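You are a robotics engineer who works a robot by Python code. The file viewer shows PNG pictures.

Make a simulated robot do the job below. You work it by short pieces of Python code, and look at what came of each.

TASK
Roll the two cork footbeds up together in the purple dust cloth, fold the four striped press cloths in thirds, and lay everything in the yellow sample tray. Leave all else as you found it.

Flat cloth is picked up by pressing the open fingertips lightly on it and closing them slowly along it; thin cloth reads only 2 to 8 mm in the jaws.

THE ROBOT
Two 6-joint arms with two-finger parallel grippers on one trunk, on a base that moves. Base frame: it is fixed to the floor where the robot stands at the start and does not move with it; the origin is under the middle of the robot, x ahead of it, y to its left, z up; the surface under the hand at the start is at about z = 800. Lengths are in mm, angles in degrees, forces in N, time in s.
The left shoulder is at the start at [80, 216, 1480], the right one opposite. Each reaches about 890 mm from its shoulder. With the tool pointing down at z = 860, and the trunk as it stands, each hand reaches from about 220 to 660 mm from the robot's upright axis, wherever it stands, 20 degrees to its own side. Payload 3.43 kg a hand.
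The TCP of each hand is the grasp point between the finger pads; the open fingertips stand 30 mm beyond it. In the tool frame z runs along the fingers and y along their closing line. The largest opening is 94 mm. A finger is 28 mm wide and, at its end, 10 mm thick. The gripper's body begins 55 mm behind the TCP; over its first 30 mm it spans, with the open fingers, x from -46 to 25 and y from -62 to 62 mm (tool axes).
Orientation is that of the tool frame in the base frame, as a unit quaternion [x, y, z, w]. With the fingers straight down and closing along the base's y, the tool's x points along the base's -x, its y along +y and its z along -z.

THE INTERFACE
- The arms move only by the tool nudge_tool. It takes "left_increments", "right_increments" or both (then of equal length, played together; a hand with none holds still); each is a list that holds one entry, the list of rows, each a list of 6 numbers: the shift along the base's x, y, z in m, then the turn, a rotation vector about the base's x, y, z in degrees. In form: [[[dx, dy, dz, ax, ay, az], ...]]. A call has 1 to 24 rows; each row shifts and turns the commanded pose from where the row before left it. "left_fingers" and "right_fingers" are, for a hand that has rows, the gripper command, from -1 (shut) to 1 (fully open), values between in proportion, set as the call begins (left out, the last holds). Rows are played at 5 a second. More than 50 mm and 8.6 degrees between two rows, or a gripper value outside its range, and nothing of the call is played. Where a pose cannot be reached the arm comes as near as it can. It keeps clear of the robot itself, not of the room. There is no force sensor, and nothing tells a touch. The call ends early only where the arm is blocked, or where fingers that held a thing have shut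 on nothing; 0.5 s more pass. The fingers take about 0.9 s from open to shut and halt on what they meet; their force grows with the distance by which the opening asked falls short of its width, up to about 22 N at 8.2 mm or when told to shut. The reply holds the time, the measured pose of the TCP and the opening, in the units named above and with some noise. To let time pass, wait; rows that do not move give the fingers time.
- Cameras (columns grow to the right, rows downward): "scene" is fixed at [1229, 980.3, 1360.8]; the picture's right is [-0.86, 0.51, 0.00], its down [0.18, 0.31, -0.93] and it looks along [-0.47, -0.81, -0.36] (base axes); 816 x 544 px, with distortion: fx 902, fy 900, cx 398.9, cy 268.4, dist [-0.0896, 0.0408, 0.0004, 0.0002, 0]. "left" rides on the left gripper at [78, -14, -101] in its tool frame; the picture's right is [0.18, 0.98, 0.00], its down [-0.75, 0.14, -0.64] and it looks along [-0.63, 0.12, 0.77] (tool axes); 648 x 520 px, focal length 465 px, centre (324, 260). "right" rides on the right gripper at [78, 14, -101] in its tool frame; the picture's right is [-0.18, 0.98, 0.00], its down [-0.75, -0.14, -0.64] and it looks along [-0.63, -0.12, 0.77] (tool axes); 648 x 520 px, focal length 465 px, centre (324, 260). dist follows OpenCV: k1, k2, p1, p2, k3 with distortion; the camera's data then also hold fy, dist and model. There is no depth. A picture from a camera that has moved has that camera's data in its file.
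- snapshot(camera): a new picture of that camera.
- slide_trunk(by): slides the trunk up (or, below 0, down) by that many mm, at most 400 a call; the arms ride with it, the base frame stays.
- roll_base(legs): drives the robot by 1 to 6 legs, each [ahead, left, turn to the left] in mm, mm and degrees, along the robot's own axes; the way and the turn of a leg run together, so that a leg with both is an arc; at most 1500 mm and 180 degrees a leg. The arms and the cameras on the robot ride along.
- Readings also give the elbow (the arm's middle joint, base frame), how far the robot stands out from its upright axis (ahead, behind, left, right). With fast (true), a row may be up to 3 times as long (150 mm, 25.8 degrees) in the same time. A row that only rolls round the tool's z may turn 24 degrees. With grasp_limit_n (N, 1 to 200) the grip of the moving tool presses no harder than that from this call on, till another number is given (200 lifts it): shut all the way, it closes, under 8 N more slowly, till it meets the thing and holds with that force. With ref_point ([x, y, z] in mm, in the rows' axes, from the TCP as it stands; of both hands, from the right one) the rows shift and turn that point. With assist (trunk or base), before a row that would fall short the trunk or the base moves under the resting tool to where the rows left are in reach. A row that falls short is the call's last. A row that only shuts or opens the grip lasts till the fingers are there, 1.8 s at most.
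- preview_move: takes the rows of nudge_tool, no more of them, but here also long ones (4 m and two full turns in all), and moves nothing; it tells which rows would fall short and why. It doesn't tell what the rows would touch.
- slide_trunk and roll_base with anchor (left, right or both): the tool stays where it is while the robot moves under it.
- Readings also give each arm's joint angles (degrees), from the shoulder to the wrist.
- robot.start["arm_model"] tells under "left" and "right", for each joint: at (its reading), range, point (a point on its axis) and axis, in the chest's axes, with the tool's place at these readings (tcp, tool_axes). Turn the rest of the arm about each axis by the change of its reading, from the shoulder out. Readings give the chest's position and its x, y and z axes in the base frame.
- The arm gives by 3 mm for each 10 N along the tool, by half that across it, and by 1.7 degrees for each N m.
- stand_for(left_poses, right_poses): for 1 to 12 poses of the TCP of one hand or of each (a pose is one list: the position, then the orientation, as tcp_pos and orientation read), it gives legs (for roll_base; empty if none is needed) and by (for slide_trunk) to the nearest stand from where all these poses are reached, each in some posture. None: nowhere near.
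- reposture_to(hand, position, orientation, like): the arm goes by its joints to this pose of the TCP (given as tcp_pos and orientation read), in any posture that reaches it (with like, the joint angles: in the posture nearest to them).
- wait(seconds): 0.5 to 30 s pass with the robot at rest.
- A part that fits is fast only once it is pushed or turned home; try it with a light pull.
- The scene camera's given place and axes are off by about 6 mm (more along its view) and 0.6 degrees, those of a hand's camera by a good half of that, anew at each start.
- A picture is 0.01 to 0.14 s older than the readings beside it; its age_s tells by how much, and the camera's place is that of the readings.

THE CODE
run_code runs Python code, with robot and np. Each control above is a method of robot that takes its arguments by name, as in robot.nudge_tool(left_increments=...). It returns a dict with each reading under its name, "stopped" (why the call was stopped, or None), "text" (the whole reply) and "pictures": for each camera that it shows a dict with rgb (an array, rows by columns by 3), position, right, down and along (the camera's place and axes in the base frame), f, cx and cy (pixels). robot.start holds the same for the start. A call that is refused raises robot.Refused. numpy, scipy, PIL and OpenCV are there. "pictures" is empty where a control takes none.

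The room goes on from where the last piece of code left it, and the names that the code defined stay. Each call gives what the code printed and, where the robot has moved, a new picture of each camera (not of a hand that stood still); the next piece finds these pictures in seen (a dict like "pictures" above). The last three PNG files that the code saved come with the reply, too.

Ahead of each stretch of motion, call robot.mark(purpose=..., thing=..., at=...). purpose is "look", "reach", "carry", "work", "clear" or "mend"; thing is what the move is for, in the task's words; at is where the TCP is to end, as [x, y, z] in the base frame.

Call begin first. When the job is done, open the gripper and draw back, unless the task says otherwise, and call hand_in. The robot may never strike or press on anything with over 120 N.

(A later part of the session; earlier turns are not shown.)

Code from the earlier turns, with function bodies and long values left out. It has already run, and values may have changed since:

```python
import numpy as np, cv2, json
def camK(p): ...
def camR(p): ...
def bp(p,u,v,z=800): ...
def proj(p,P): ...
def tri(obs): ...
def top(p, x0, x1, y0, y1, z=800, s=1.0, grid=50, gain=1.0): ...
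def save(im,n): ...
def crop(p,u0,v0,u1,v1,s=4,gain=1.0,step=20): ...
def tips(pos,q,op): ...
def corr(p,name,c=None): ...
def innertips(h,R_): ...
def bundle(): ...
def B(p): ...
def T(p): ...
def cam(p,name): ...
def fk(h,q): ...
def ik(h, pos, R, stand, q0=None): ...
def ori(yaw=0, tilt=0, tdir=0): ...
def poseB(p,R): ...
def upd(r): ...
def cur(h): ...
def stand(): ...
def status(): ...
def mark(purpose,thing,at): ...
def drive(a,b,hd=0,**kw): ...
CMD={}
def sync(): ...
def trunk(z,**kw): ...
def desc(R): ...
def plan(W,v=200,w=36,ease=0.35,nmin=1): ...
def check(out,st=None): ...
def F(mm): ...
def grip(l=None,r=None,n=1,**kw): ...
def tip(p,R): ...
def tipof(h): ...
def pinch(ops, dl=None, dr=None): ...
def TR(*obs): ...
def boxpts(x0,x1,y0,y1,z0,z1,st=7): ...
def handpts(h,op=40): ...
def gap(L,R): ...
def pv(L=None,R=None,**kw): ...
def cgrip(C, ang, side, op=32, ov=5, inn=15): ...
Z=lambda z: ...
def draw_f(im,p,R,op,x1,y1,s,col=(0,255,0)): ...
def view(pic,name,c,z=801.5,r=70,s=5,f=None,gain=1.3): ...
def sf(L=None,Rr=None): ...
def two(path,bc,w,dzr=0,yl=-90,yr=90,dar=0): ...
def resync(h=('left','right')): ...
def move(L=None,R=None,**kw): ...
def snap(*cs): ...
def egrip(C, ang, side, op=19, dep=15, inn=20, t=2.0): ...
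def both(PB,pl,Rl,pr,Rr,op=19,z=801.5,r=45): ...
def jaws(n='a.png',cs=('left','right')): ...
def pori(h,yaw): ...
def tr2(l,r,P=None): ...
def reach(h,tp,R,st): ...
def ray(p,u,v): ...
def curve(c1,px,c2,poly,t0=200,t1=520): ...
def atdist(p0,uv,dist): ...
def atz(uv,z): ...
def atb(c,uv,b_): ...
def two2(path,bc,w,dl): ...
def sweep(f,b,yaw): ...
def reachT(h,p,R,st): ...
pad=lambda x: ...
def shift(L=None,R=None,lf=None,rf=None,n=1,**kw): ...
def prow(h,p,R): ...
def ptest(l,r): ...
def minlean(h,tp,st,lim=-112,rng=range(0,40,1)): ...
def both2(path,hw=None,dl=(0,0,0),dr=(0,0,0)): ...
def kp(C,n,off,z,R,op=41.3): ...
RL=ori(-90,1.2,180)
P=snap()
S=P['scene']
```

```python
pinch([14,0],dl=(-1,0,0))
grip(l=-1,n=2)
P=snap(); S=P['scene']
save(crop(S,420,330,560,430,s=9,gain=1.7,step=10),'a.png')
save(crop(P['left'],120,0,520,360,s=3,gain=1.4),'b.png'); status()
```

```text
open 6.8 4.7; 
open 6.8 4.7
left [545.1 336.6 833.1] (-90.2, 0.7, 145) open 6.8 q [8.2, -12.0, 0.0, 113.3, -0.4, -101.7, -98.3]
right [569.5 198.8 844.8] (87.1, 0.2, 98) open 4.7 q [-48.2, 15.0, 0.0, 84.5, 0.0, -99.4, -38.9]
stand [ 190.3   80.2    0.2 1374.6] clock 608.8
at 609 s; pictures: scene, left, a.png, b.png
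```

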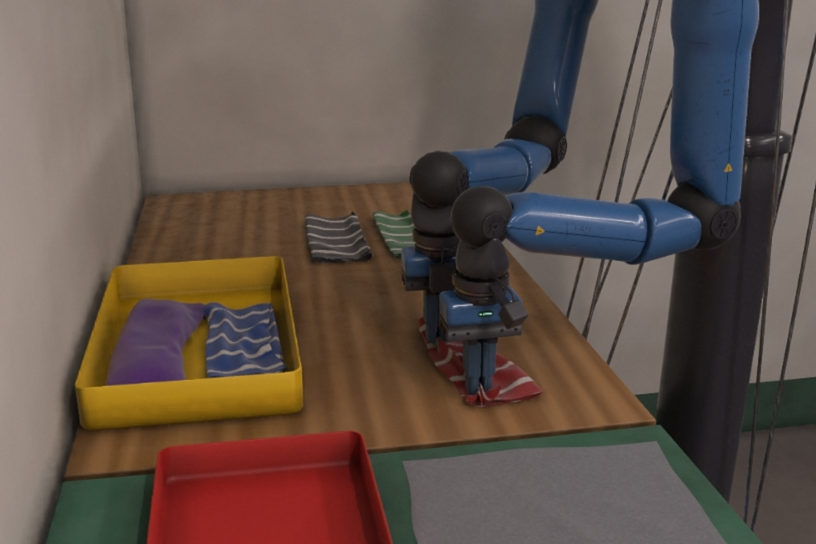

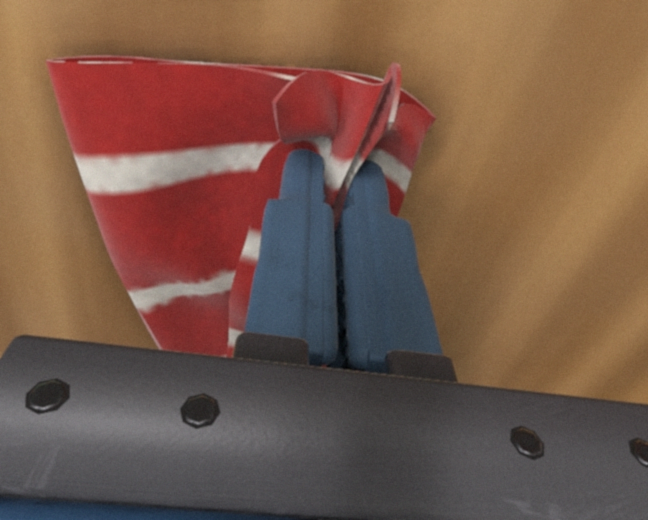

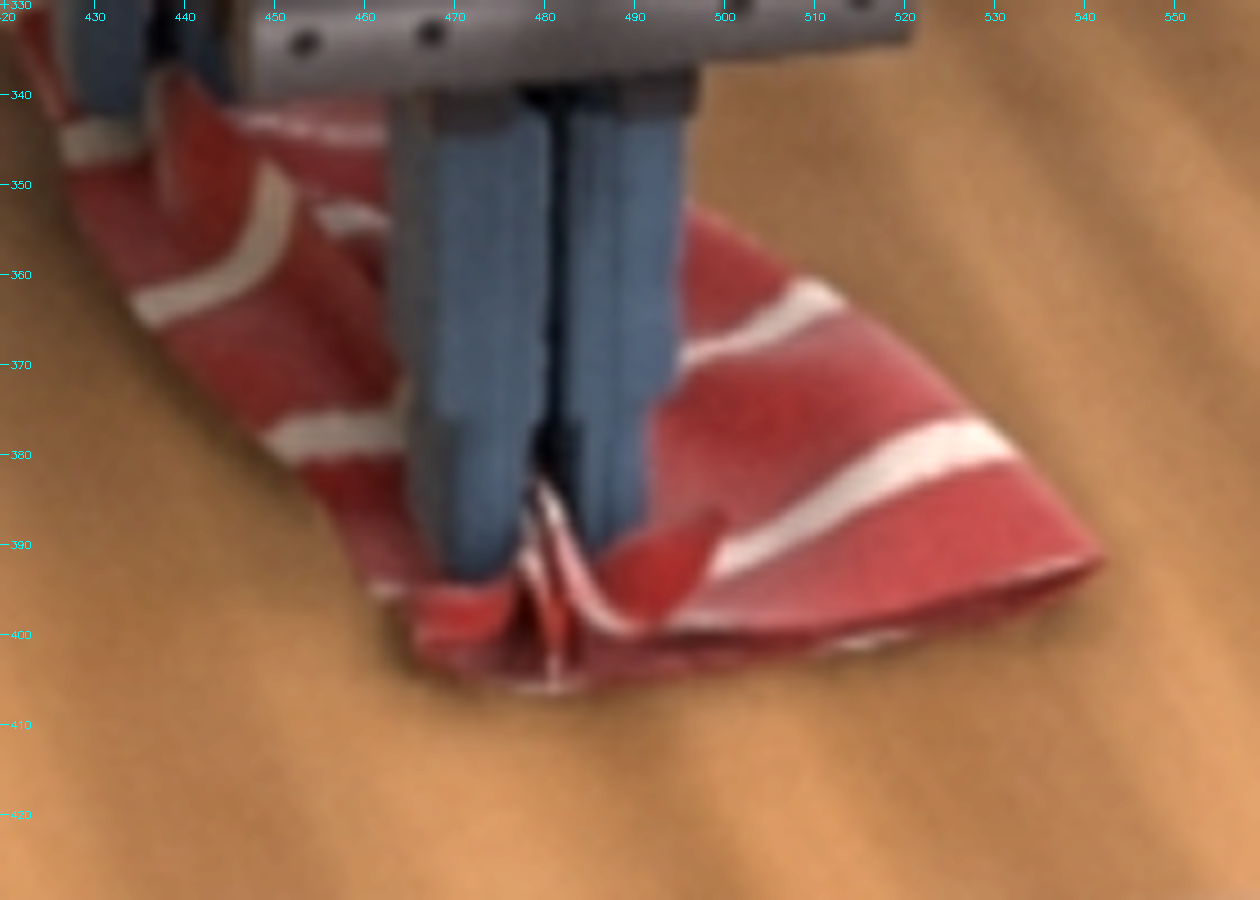

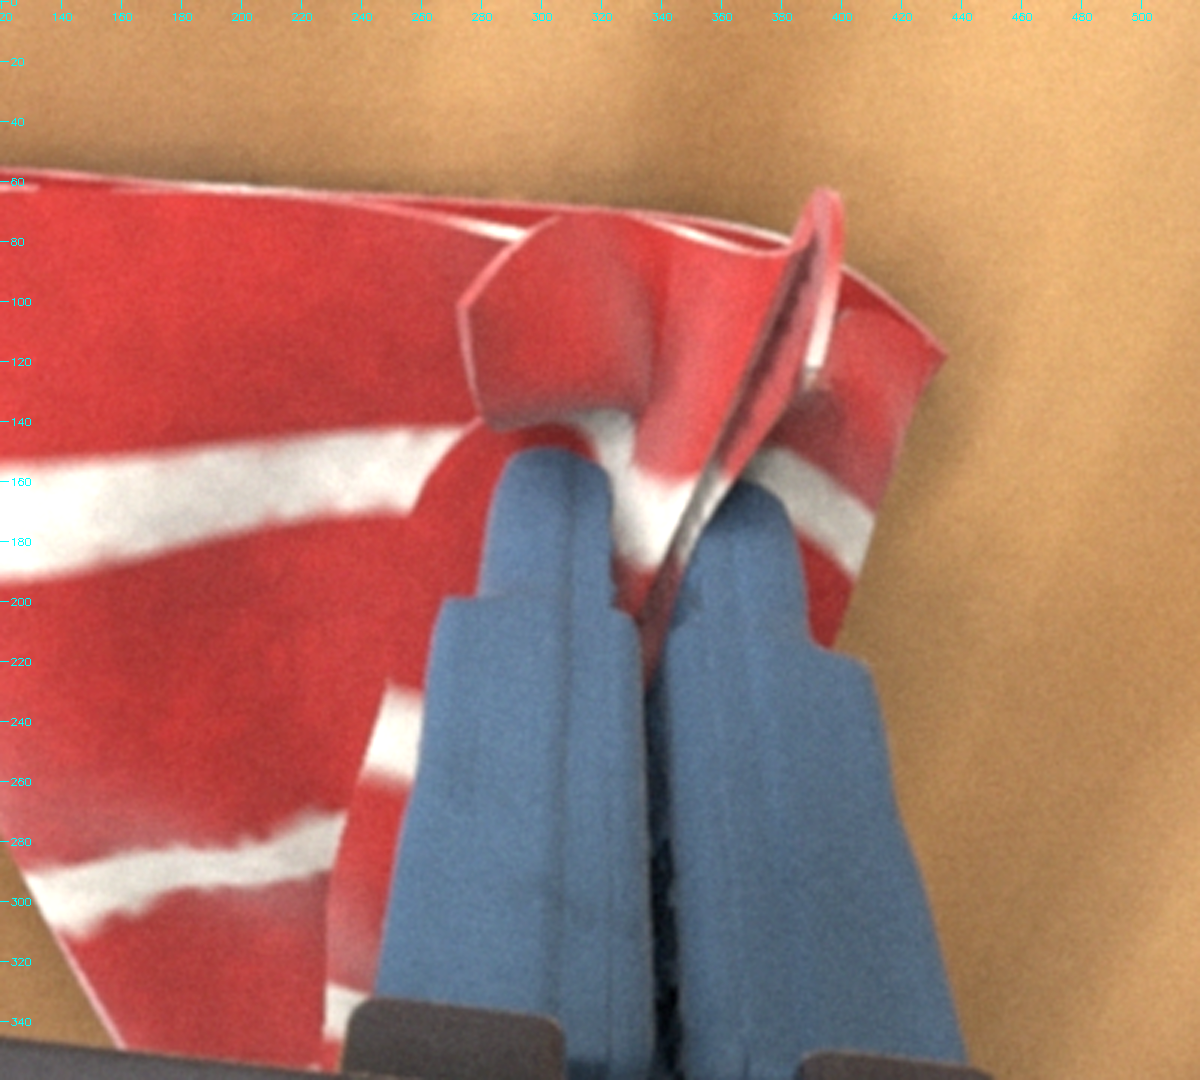

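```python
mark('carry','red press cloth',(860,145,840))
HW=69.0
move(L=[((548,337,845),ori(-90,0,0)),((580,336,853),ori(-90,0,0)),((635,330,854),ori(-90,0,0))],R=[((571,199,848),ori(88,0,0)),((588,198,853),ori(89,0,0)),((635,192,854),ori(90,0,0))],v=90,nmin=5)
P=snap(); S=P['scene']
save(crop(S,370,310,530,430,s=8,gain=1.7,step=10),'a.png')
save(np.hstack([np.clip(P['left']['rgb']*1.4,0,255).astype(np.uint8),P['right']['rgb']]),'b.png')
save(np.hstack([view(P,'left',(590,320),z=804,r=90,s=4,gain=1.3),view(P,'right',(590,200),z=804,r=90,s=4,gain=1.1)]),'c.png'); status()
```

```text
left at [634.5 329.7 854.2] err [-0.5 -0.3  0.2] (-90.2, 0.3, 145) open 6.5
right at [634.4 192.1 855. ] err [-0.6  0.1  1. ] (89.8, 0.6, 167) open 4.7
left [634.5 329.7 854.2] (-90.2, 0.3, 145) open 6.5 q [5.2, 2.0, 0.0, 102.8, -0.3, -105.1, -95.3]
right [634.4 192.1 855. ] (89.8, 0.6, 167) open 4.7 q [-41.8, 22.2, 0.0, 75.7, 0.6, -98.2, -48.1]
stand [ 190.5   80.6    0.2 1374.6] clock 611.0
at 611 s; pictures: scene, right, left, a.png, b.png, c.png
```

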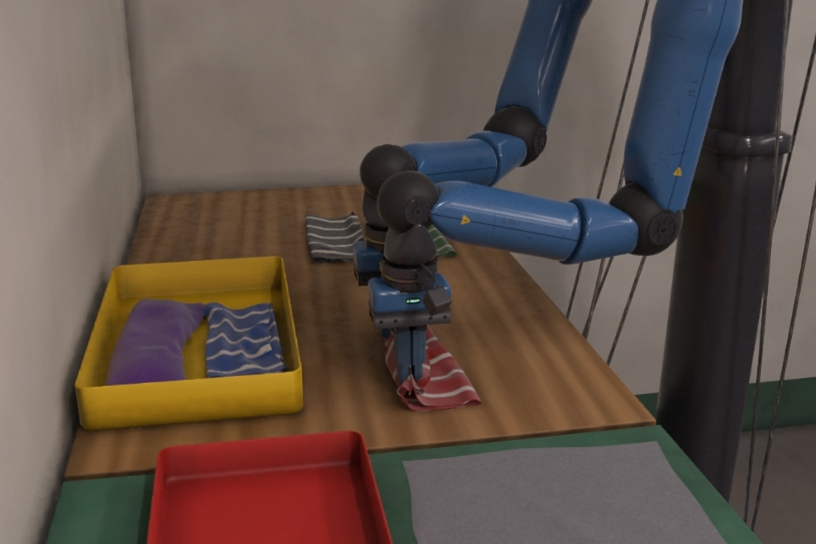

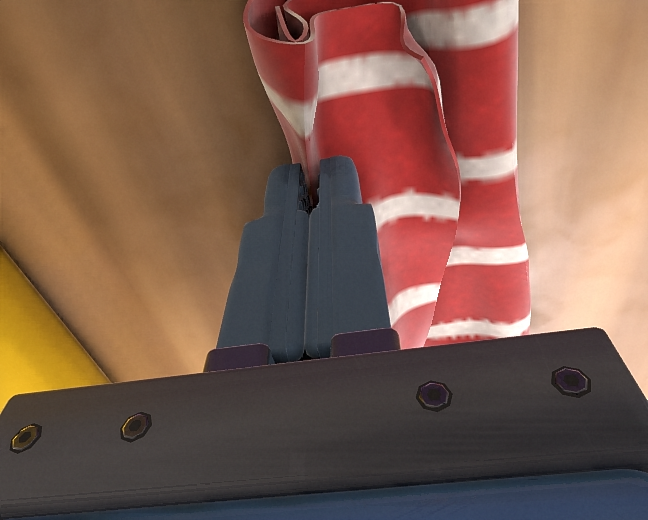

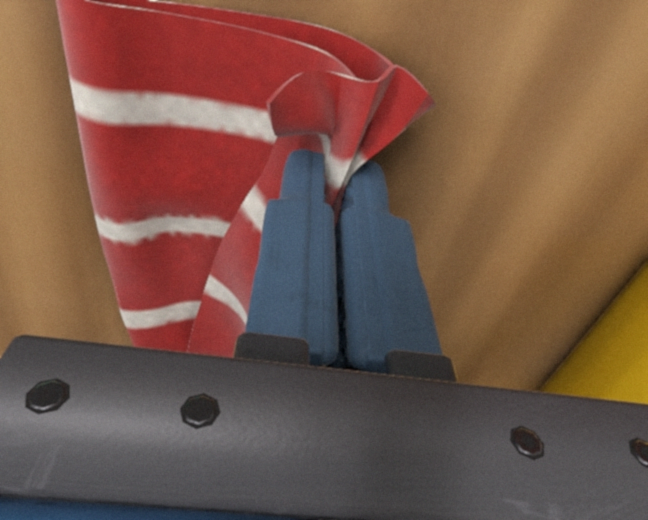

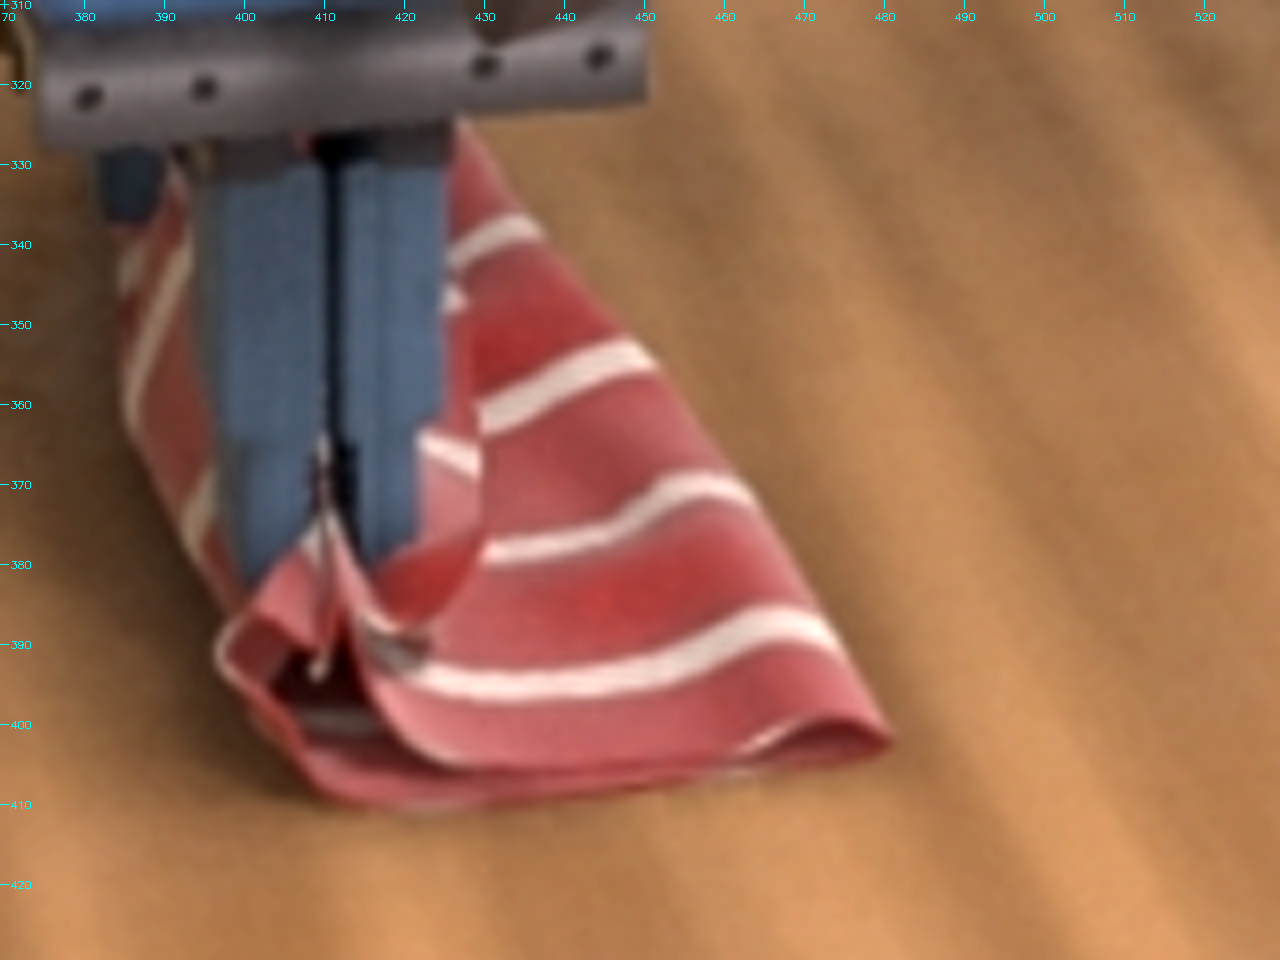

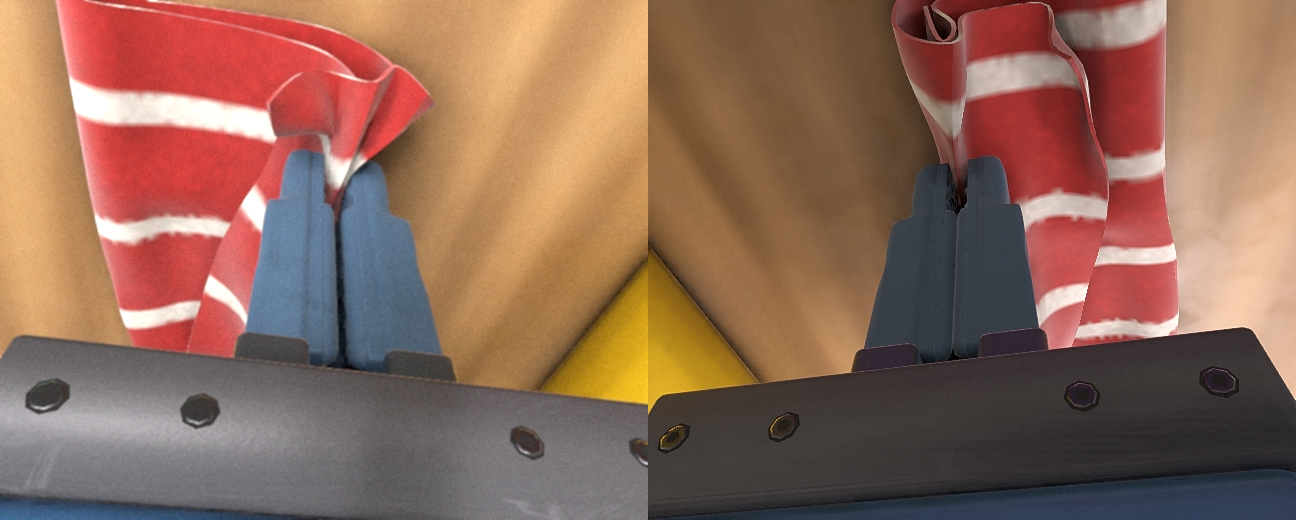

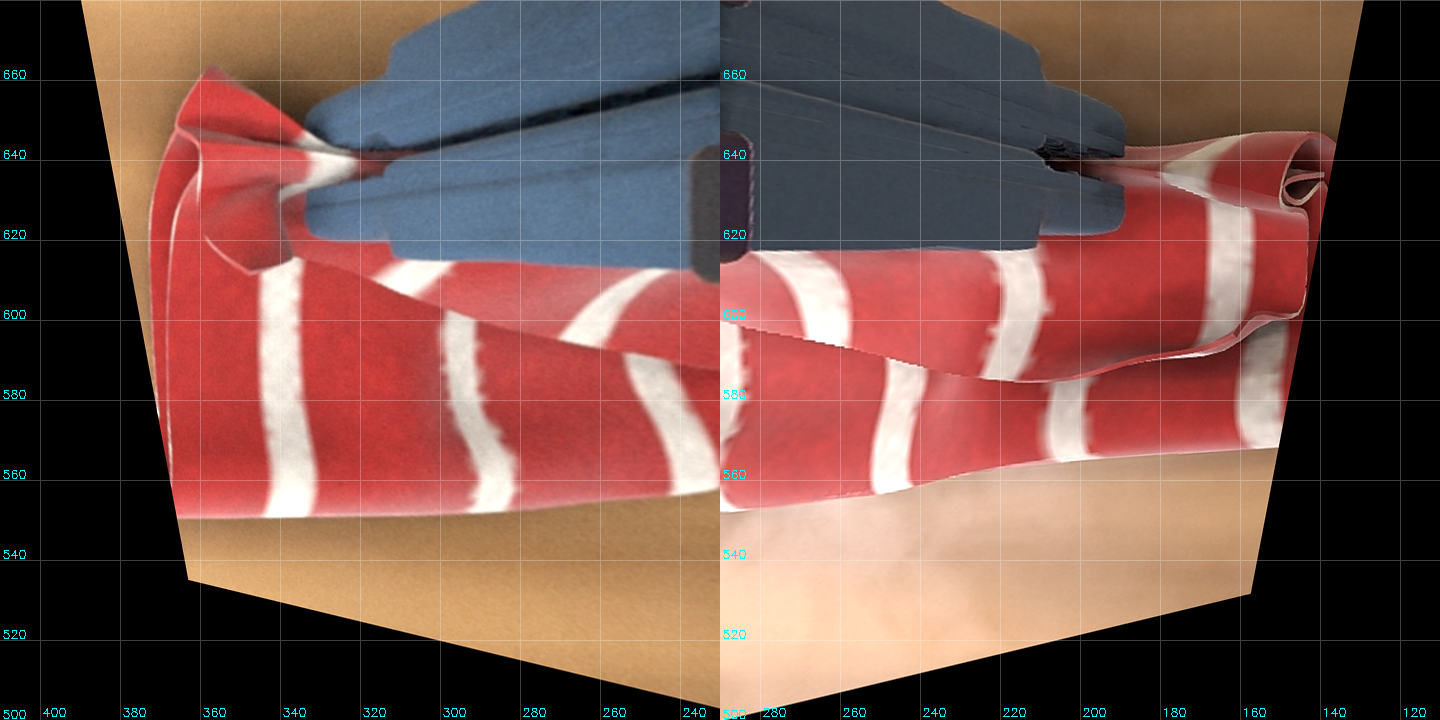

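```python
W=both2([(638,258,850,2),(648,248,895,9),(668,228,930,14),(700,200,960,17.5),(750,172,970,16),(806,155,970,10)])
pv(**W,v=130)
move(**W,v=130)
status()
P=snap(); S=P['scene']
save(crop(S,150,150,400,430,s=4,gain=1.5,step=20),'a.png')
```

```text
rows 13 gaps [38, 37, 38, 38, 37, 37, 38, 38, 37, 37, 38, 37, 37, 37] 37
min b {'left': 173, 'right': -16}
every row is in reach
left at [799.5 223.9 999.6] err [-1.3 -0.1  0.1] (-89.9, 10.0, 0) open 6.5
right at [ 800.    86.3 1000.5] err [-0.8  0.3  1. ] (90.3, 9.5, 0) open 4.3
left [799.5 223.9 999.6] (-89.9, 10.0, 0) open 6.5 q [-8.3, 28.5, 0.0, 91.7, -1.6, -110.3, -82.2]
right [ 800.    86.3 1000.5] (90.3, 9.5, 0) open 4.3 q [-24.1, 35.4, 0.0, 79.8, -4.0, -106.5, -67.7]
stand [ 190.4   80.8    0.2 1374.6] clock 614.2
at 615 s; pictures: scene, right, left, a.png
```

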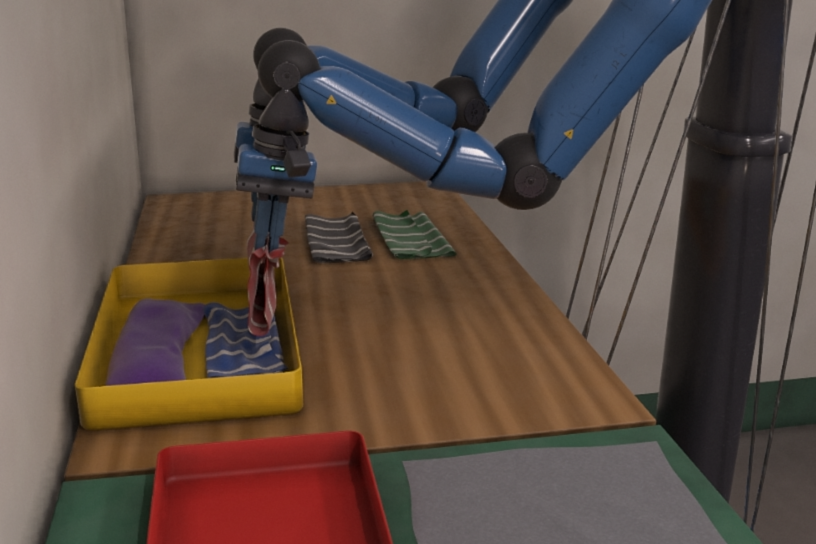

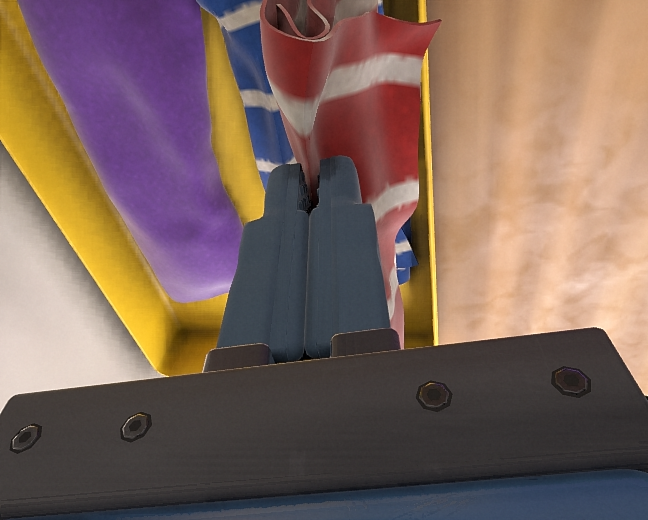

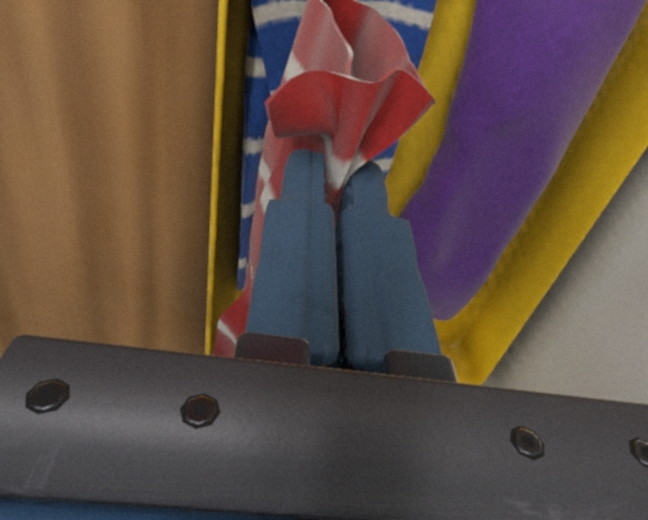

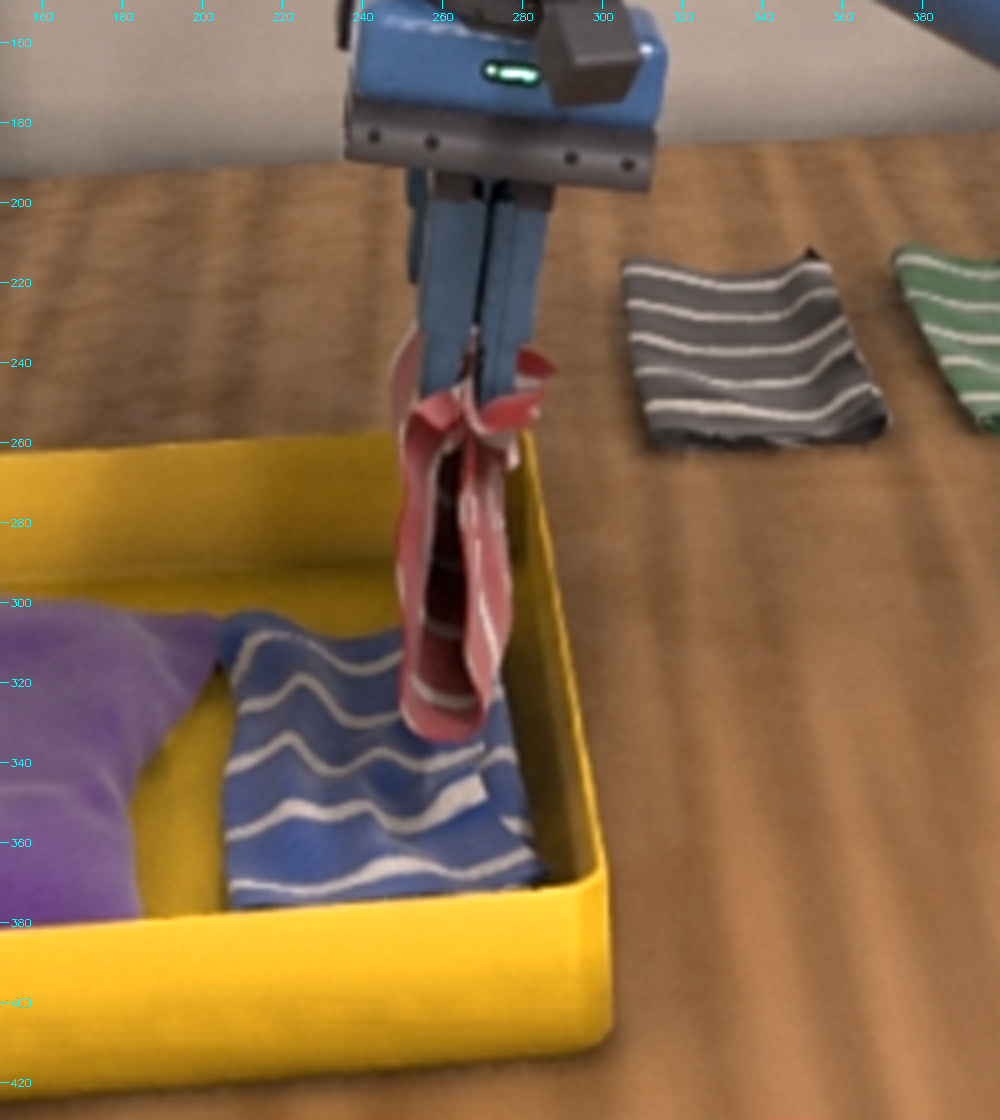

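```python
trunk(1296)
status()
P=snap(); S=P['scene']
a=crop(S,170,230,330,400,s=5,gain=1.5,step=20)
W=both2([(820,155,880,7),(845,155,856,4),(868,155,832,2)],dl=np.array([3,0,0]),dr=np.array([-3,0,0]))
move(**W,v=70,nmin=5)
status()
P=snap(); S=P['scene']
save(np.hstack([a,crop(S,170,230,330,400,s=5,gain=1.5,step=20)]),'a.png')
save(np.hstack([view(P,'left',(840,220),z=810,r=90,s=4,gain=1.3),view(P,'right',(840,90),z=810,r=90,s=4,gain=1.1)]),'c.png')
```

```text
left [800.4 224.  921.5] (-89.9, 9.8, 0) open 6.5 q [-8.2, 28.7, 0.0, 91.4, -1.6, -110.4, -82.3]
right [800.3  86.3 922.5] (90.2, 9.6, 0) open 4.3 q [-24.1, 35.4, 0.0, 79.9, -4.0, -106.5, -67.6]
stand [ 190.6   80.6    0.2 1296.5] clock 616.1
left at [869.8 224.  861.7] err [-0.1 -0.  -0.3] (-90.2, 2.1, 10) open 6.5
right at [864.   85.9 861.5] err [ 0.  -0.1 -0.5] (90.2, 2.2, 4) open 4.3
left [869.8 224.  861.7] (-90.2, 2.1, 10) open 6.5 q [-7.0, 43.5, 0.0, 54.4, -0.7, -96.0, -83.1]
right [864.   85.9 861.5] (90.2, 2.2, 4) open 4.3 q [-20.7, 52.0, 0.0, 38.2, -0.5, -88.1, -69.6]
stand [ 190.6   80.6    0.2 1296.5] clock 618.6
at 619 s; pictures: scene, right, left, a.png, c.png
```

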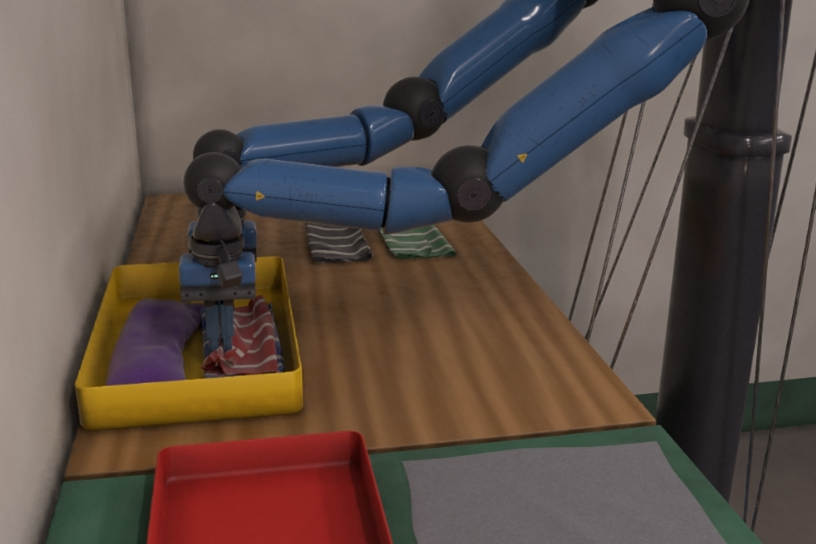

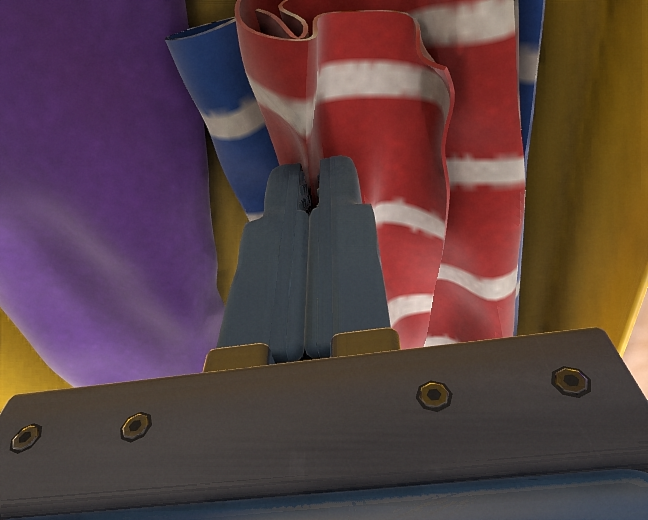

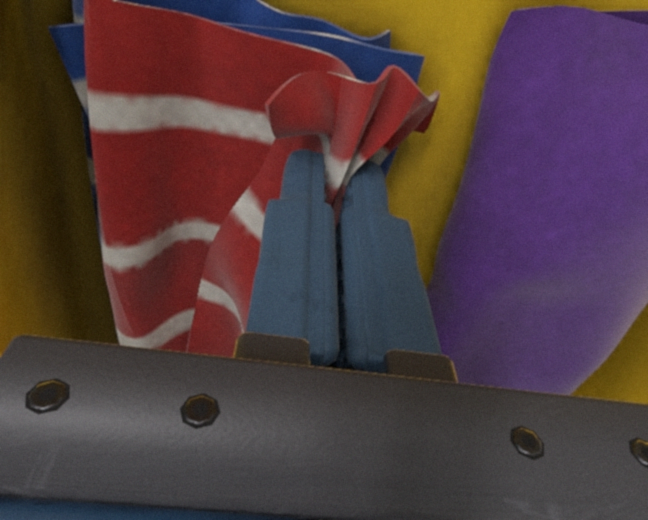

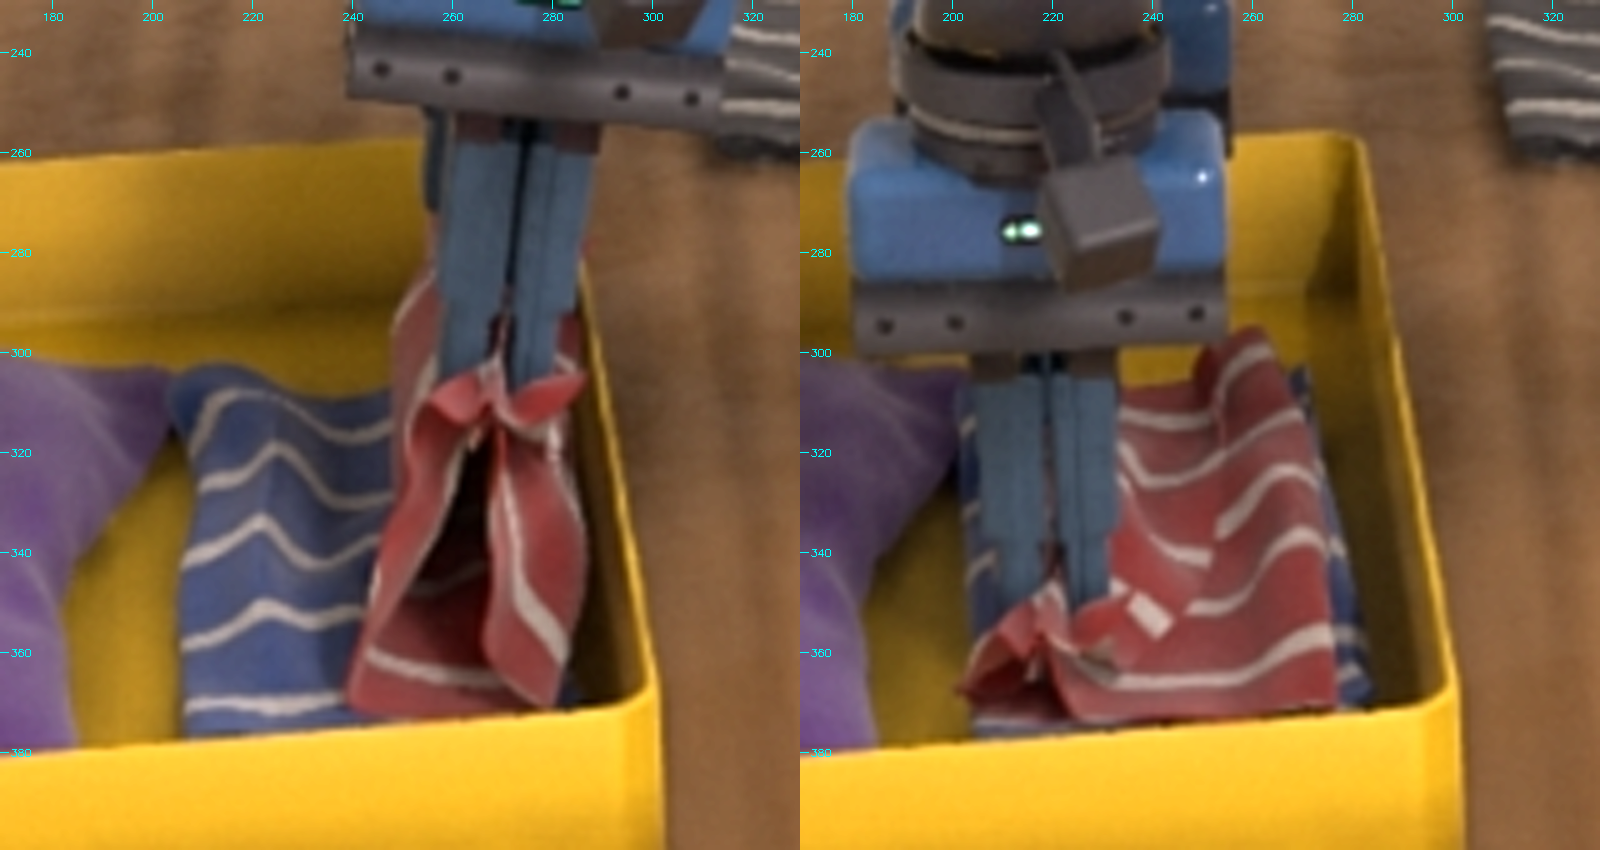

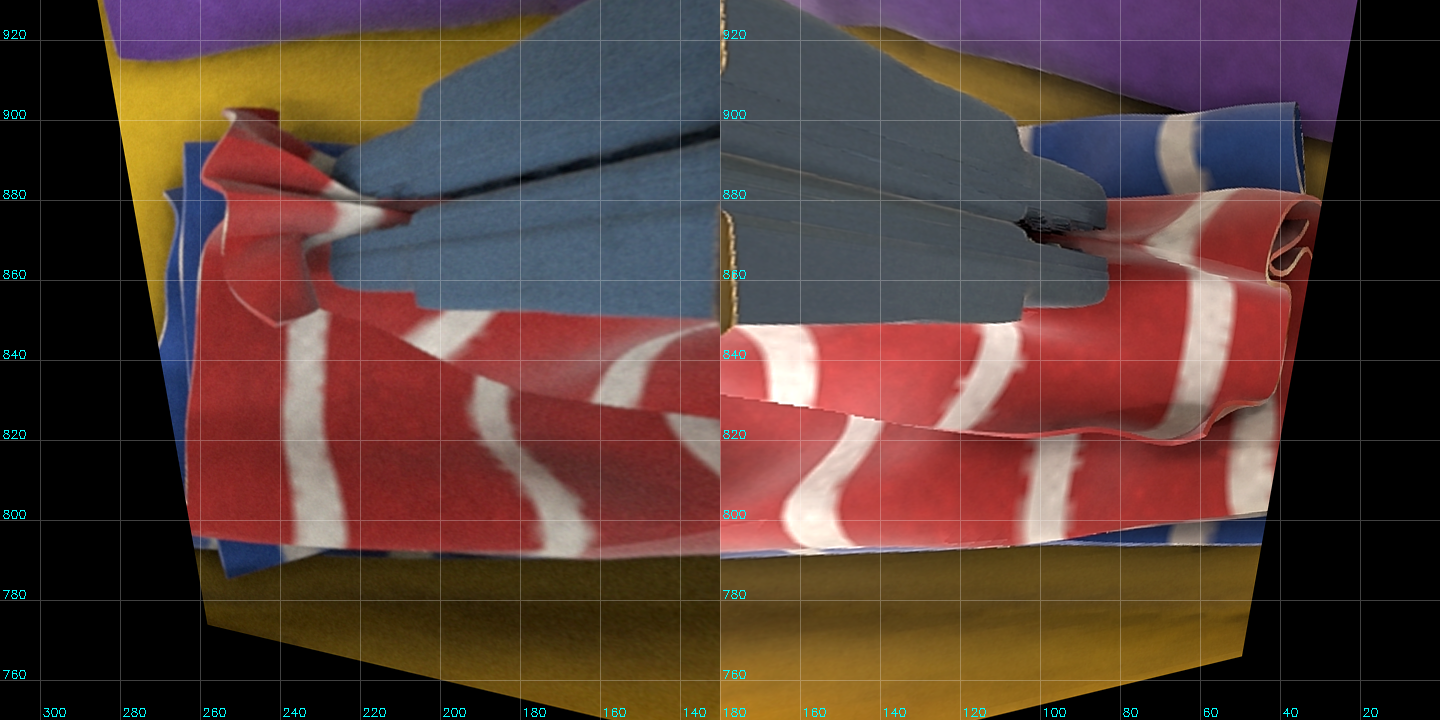

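```python
move(L=[((870,224,850),ori(-90,1,0)),((869,224,842),ori(-90,0,0))],R=[((864,86,850),ori(90,1,0)),((862,86,842),ori(90,0,0))],v=50,nmin=3)
P=snap(); S=P['scene']
save(crop(S,170,270,310,390,s=7,gain=1.5,step=20),'a.png')
save(np.hstack([view(P,'left',(850,220),z=810,r=70,s=5,gain=1.3),view(P,'right',(850,90),z=810,r=70,s=5,gain=1.1)]),'c.png'); status()
```

```text
left at [868.3 223.9 841.6] err [-0.7 -0.1 -0.4] (-90.2, 0.4, 73) open 6.5
right at [862.6  85.2 846.1] err [ 0.6 -0.8  4.1] (90.1, 0.2, 10) open 4.7
left [868.3 223.9 841.6] (-90.2, 0.4, 73) open 6.5 q [-6.9, 45.3, 0.0, 47.3, -0.3, -92.7, -83.2]
right [862.6  85.2 846.1] (90.1, 0.2, 10) open 4.7 q [-20.5, 56.3, 0.0, 26.5, -0.1, -82.8, -69.7]
stand [ 189.2   80.2    0.2 1296.5] clock 620.3
at 620 s; pictures: scene, right, left, a.png, c.png
```

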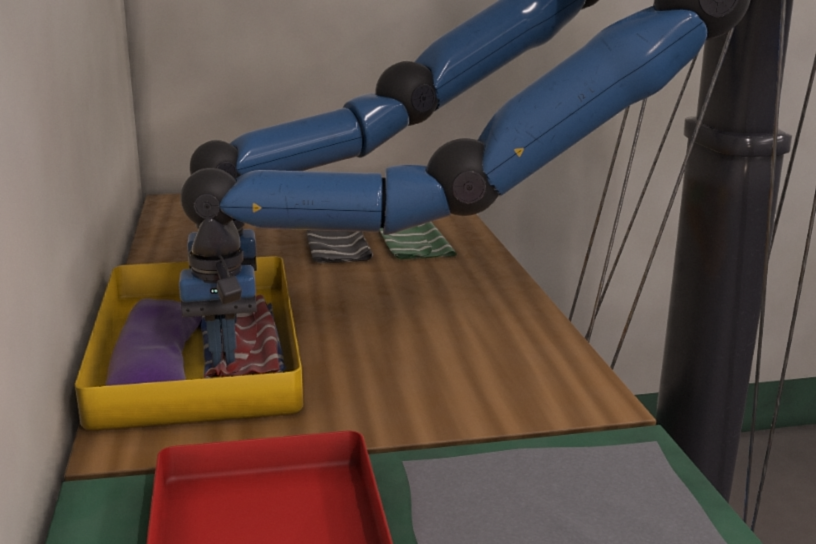

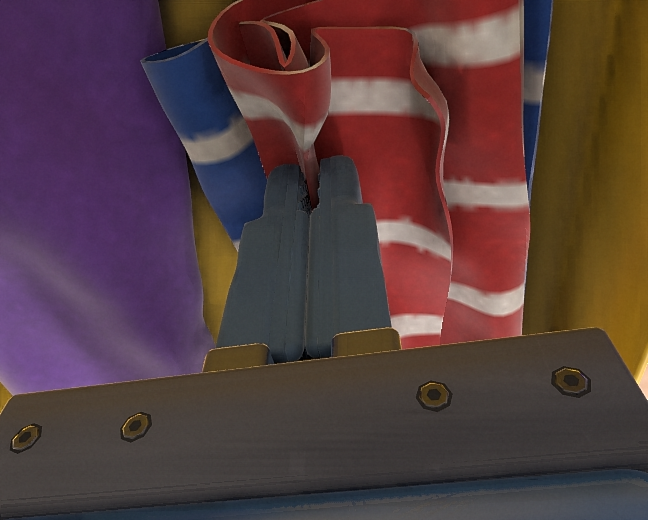

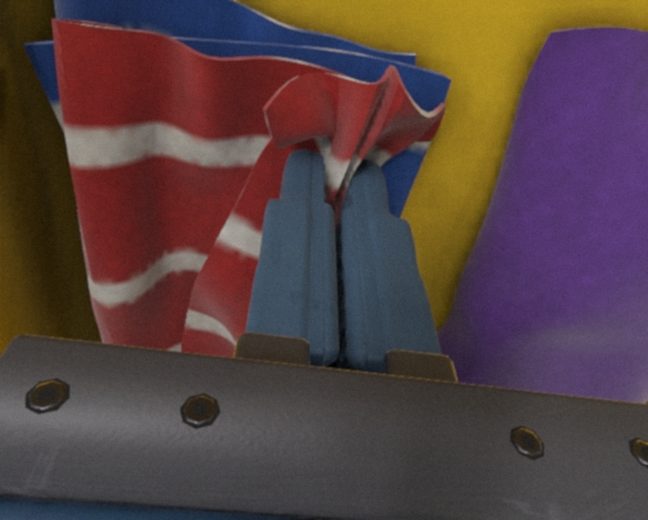

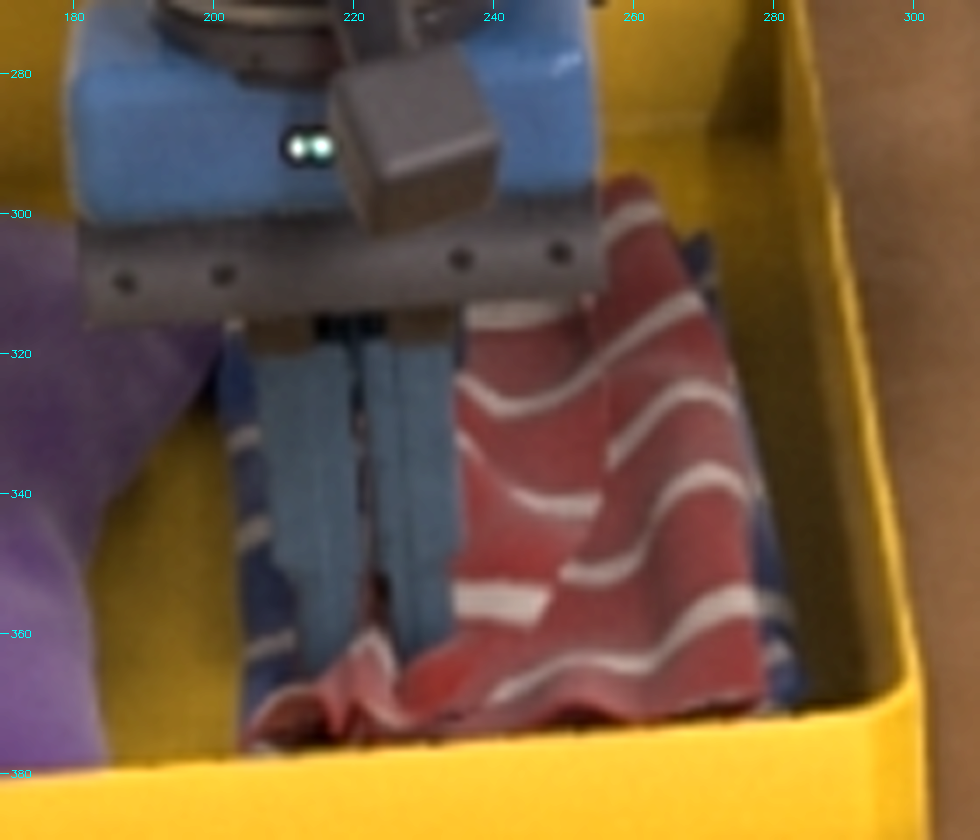

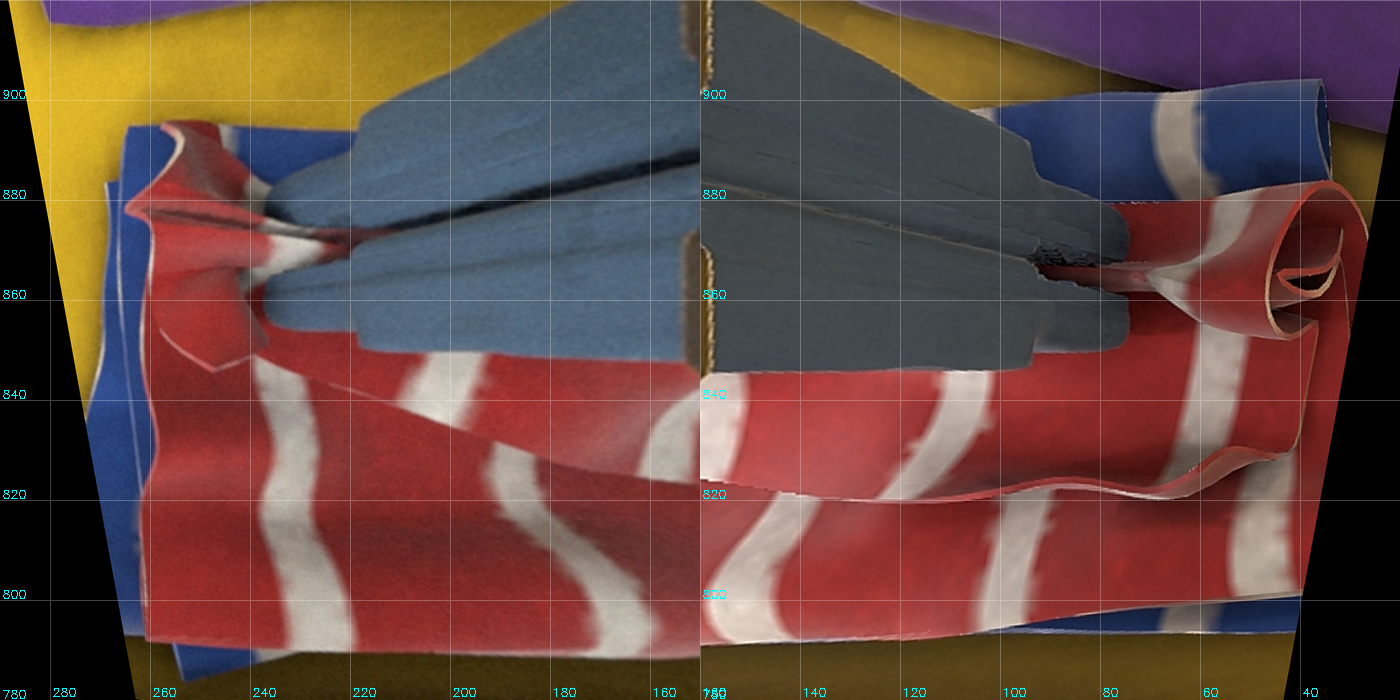

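```python
mark('clear','red press cloth',(860,155,842))
shift(L=(0,0,-3),R=(0,0,2),n=1); print(cur('left')[0]-CMD['left'][0],cur('right')[0]-CMD['right'][0])
shift(L=(5,0,0),R=(1,0,0),lf=F(17),rf=F(15),n=2); print(cur('left')[0]-CMD['left'][0],cur('right')[0]-CMD['right'][0])
shift(L=(5,0,0),R=(1,0,0),lf=F(27),rf=F(25),n=2); print(cur('left')[0]-CMD['left'][0],cur('right')[0]-CMD['right'][0])
P=snap(); S=P['scene']
save(crop(S,170,270,310,390,s=7,gain=1.5,step=20),'a.png')
save(np.hstack([view(P,'left',(850,220),z=810,r=70,s=5,gain=1.3),view(P,'right',(850,90),z=810,r=70,s=5,gain=1.1)]),'c.png'); status()
```

```text
[-0.28680704 -0.09692192  1.2       ] [-0.00955065 -0.77256765  2.7       ]
[-0.16085109 -0.16456529  1.        ] [-0.70094592 -0.44889633 -0.        ]
[0.80436425 0.3887935  0.9       ] [ 0.82062496 -0.07249191 -0.7       ]
left [879.8 224.4 839.9] (-90.2, 0.3, 55) open 26.3 q [-6.8, 48.4, 0.0, 41.4, -0.4, -89.6, -83.2]
right [864.8  85.9 843.3] (90.1, 0.3, -8) open 24.8 q [-20.5, 57.3, 0.0, 24.3, 0.0, -81.3, -69.7]
stand [ 190.5   80.6    0.2 1296.5] clock 623.9
at 624 s; pictures: scene, right, left, a.png, c.png
```

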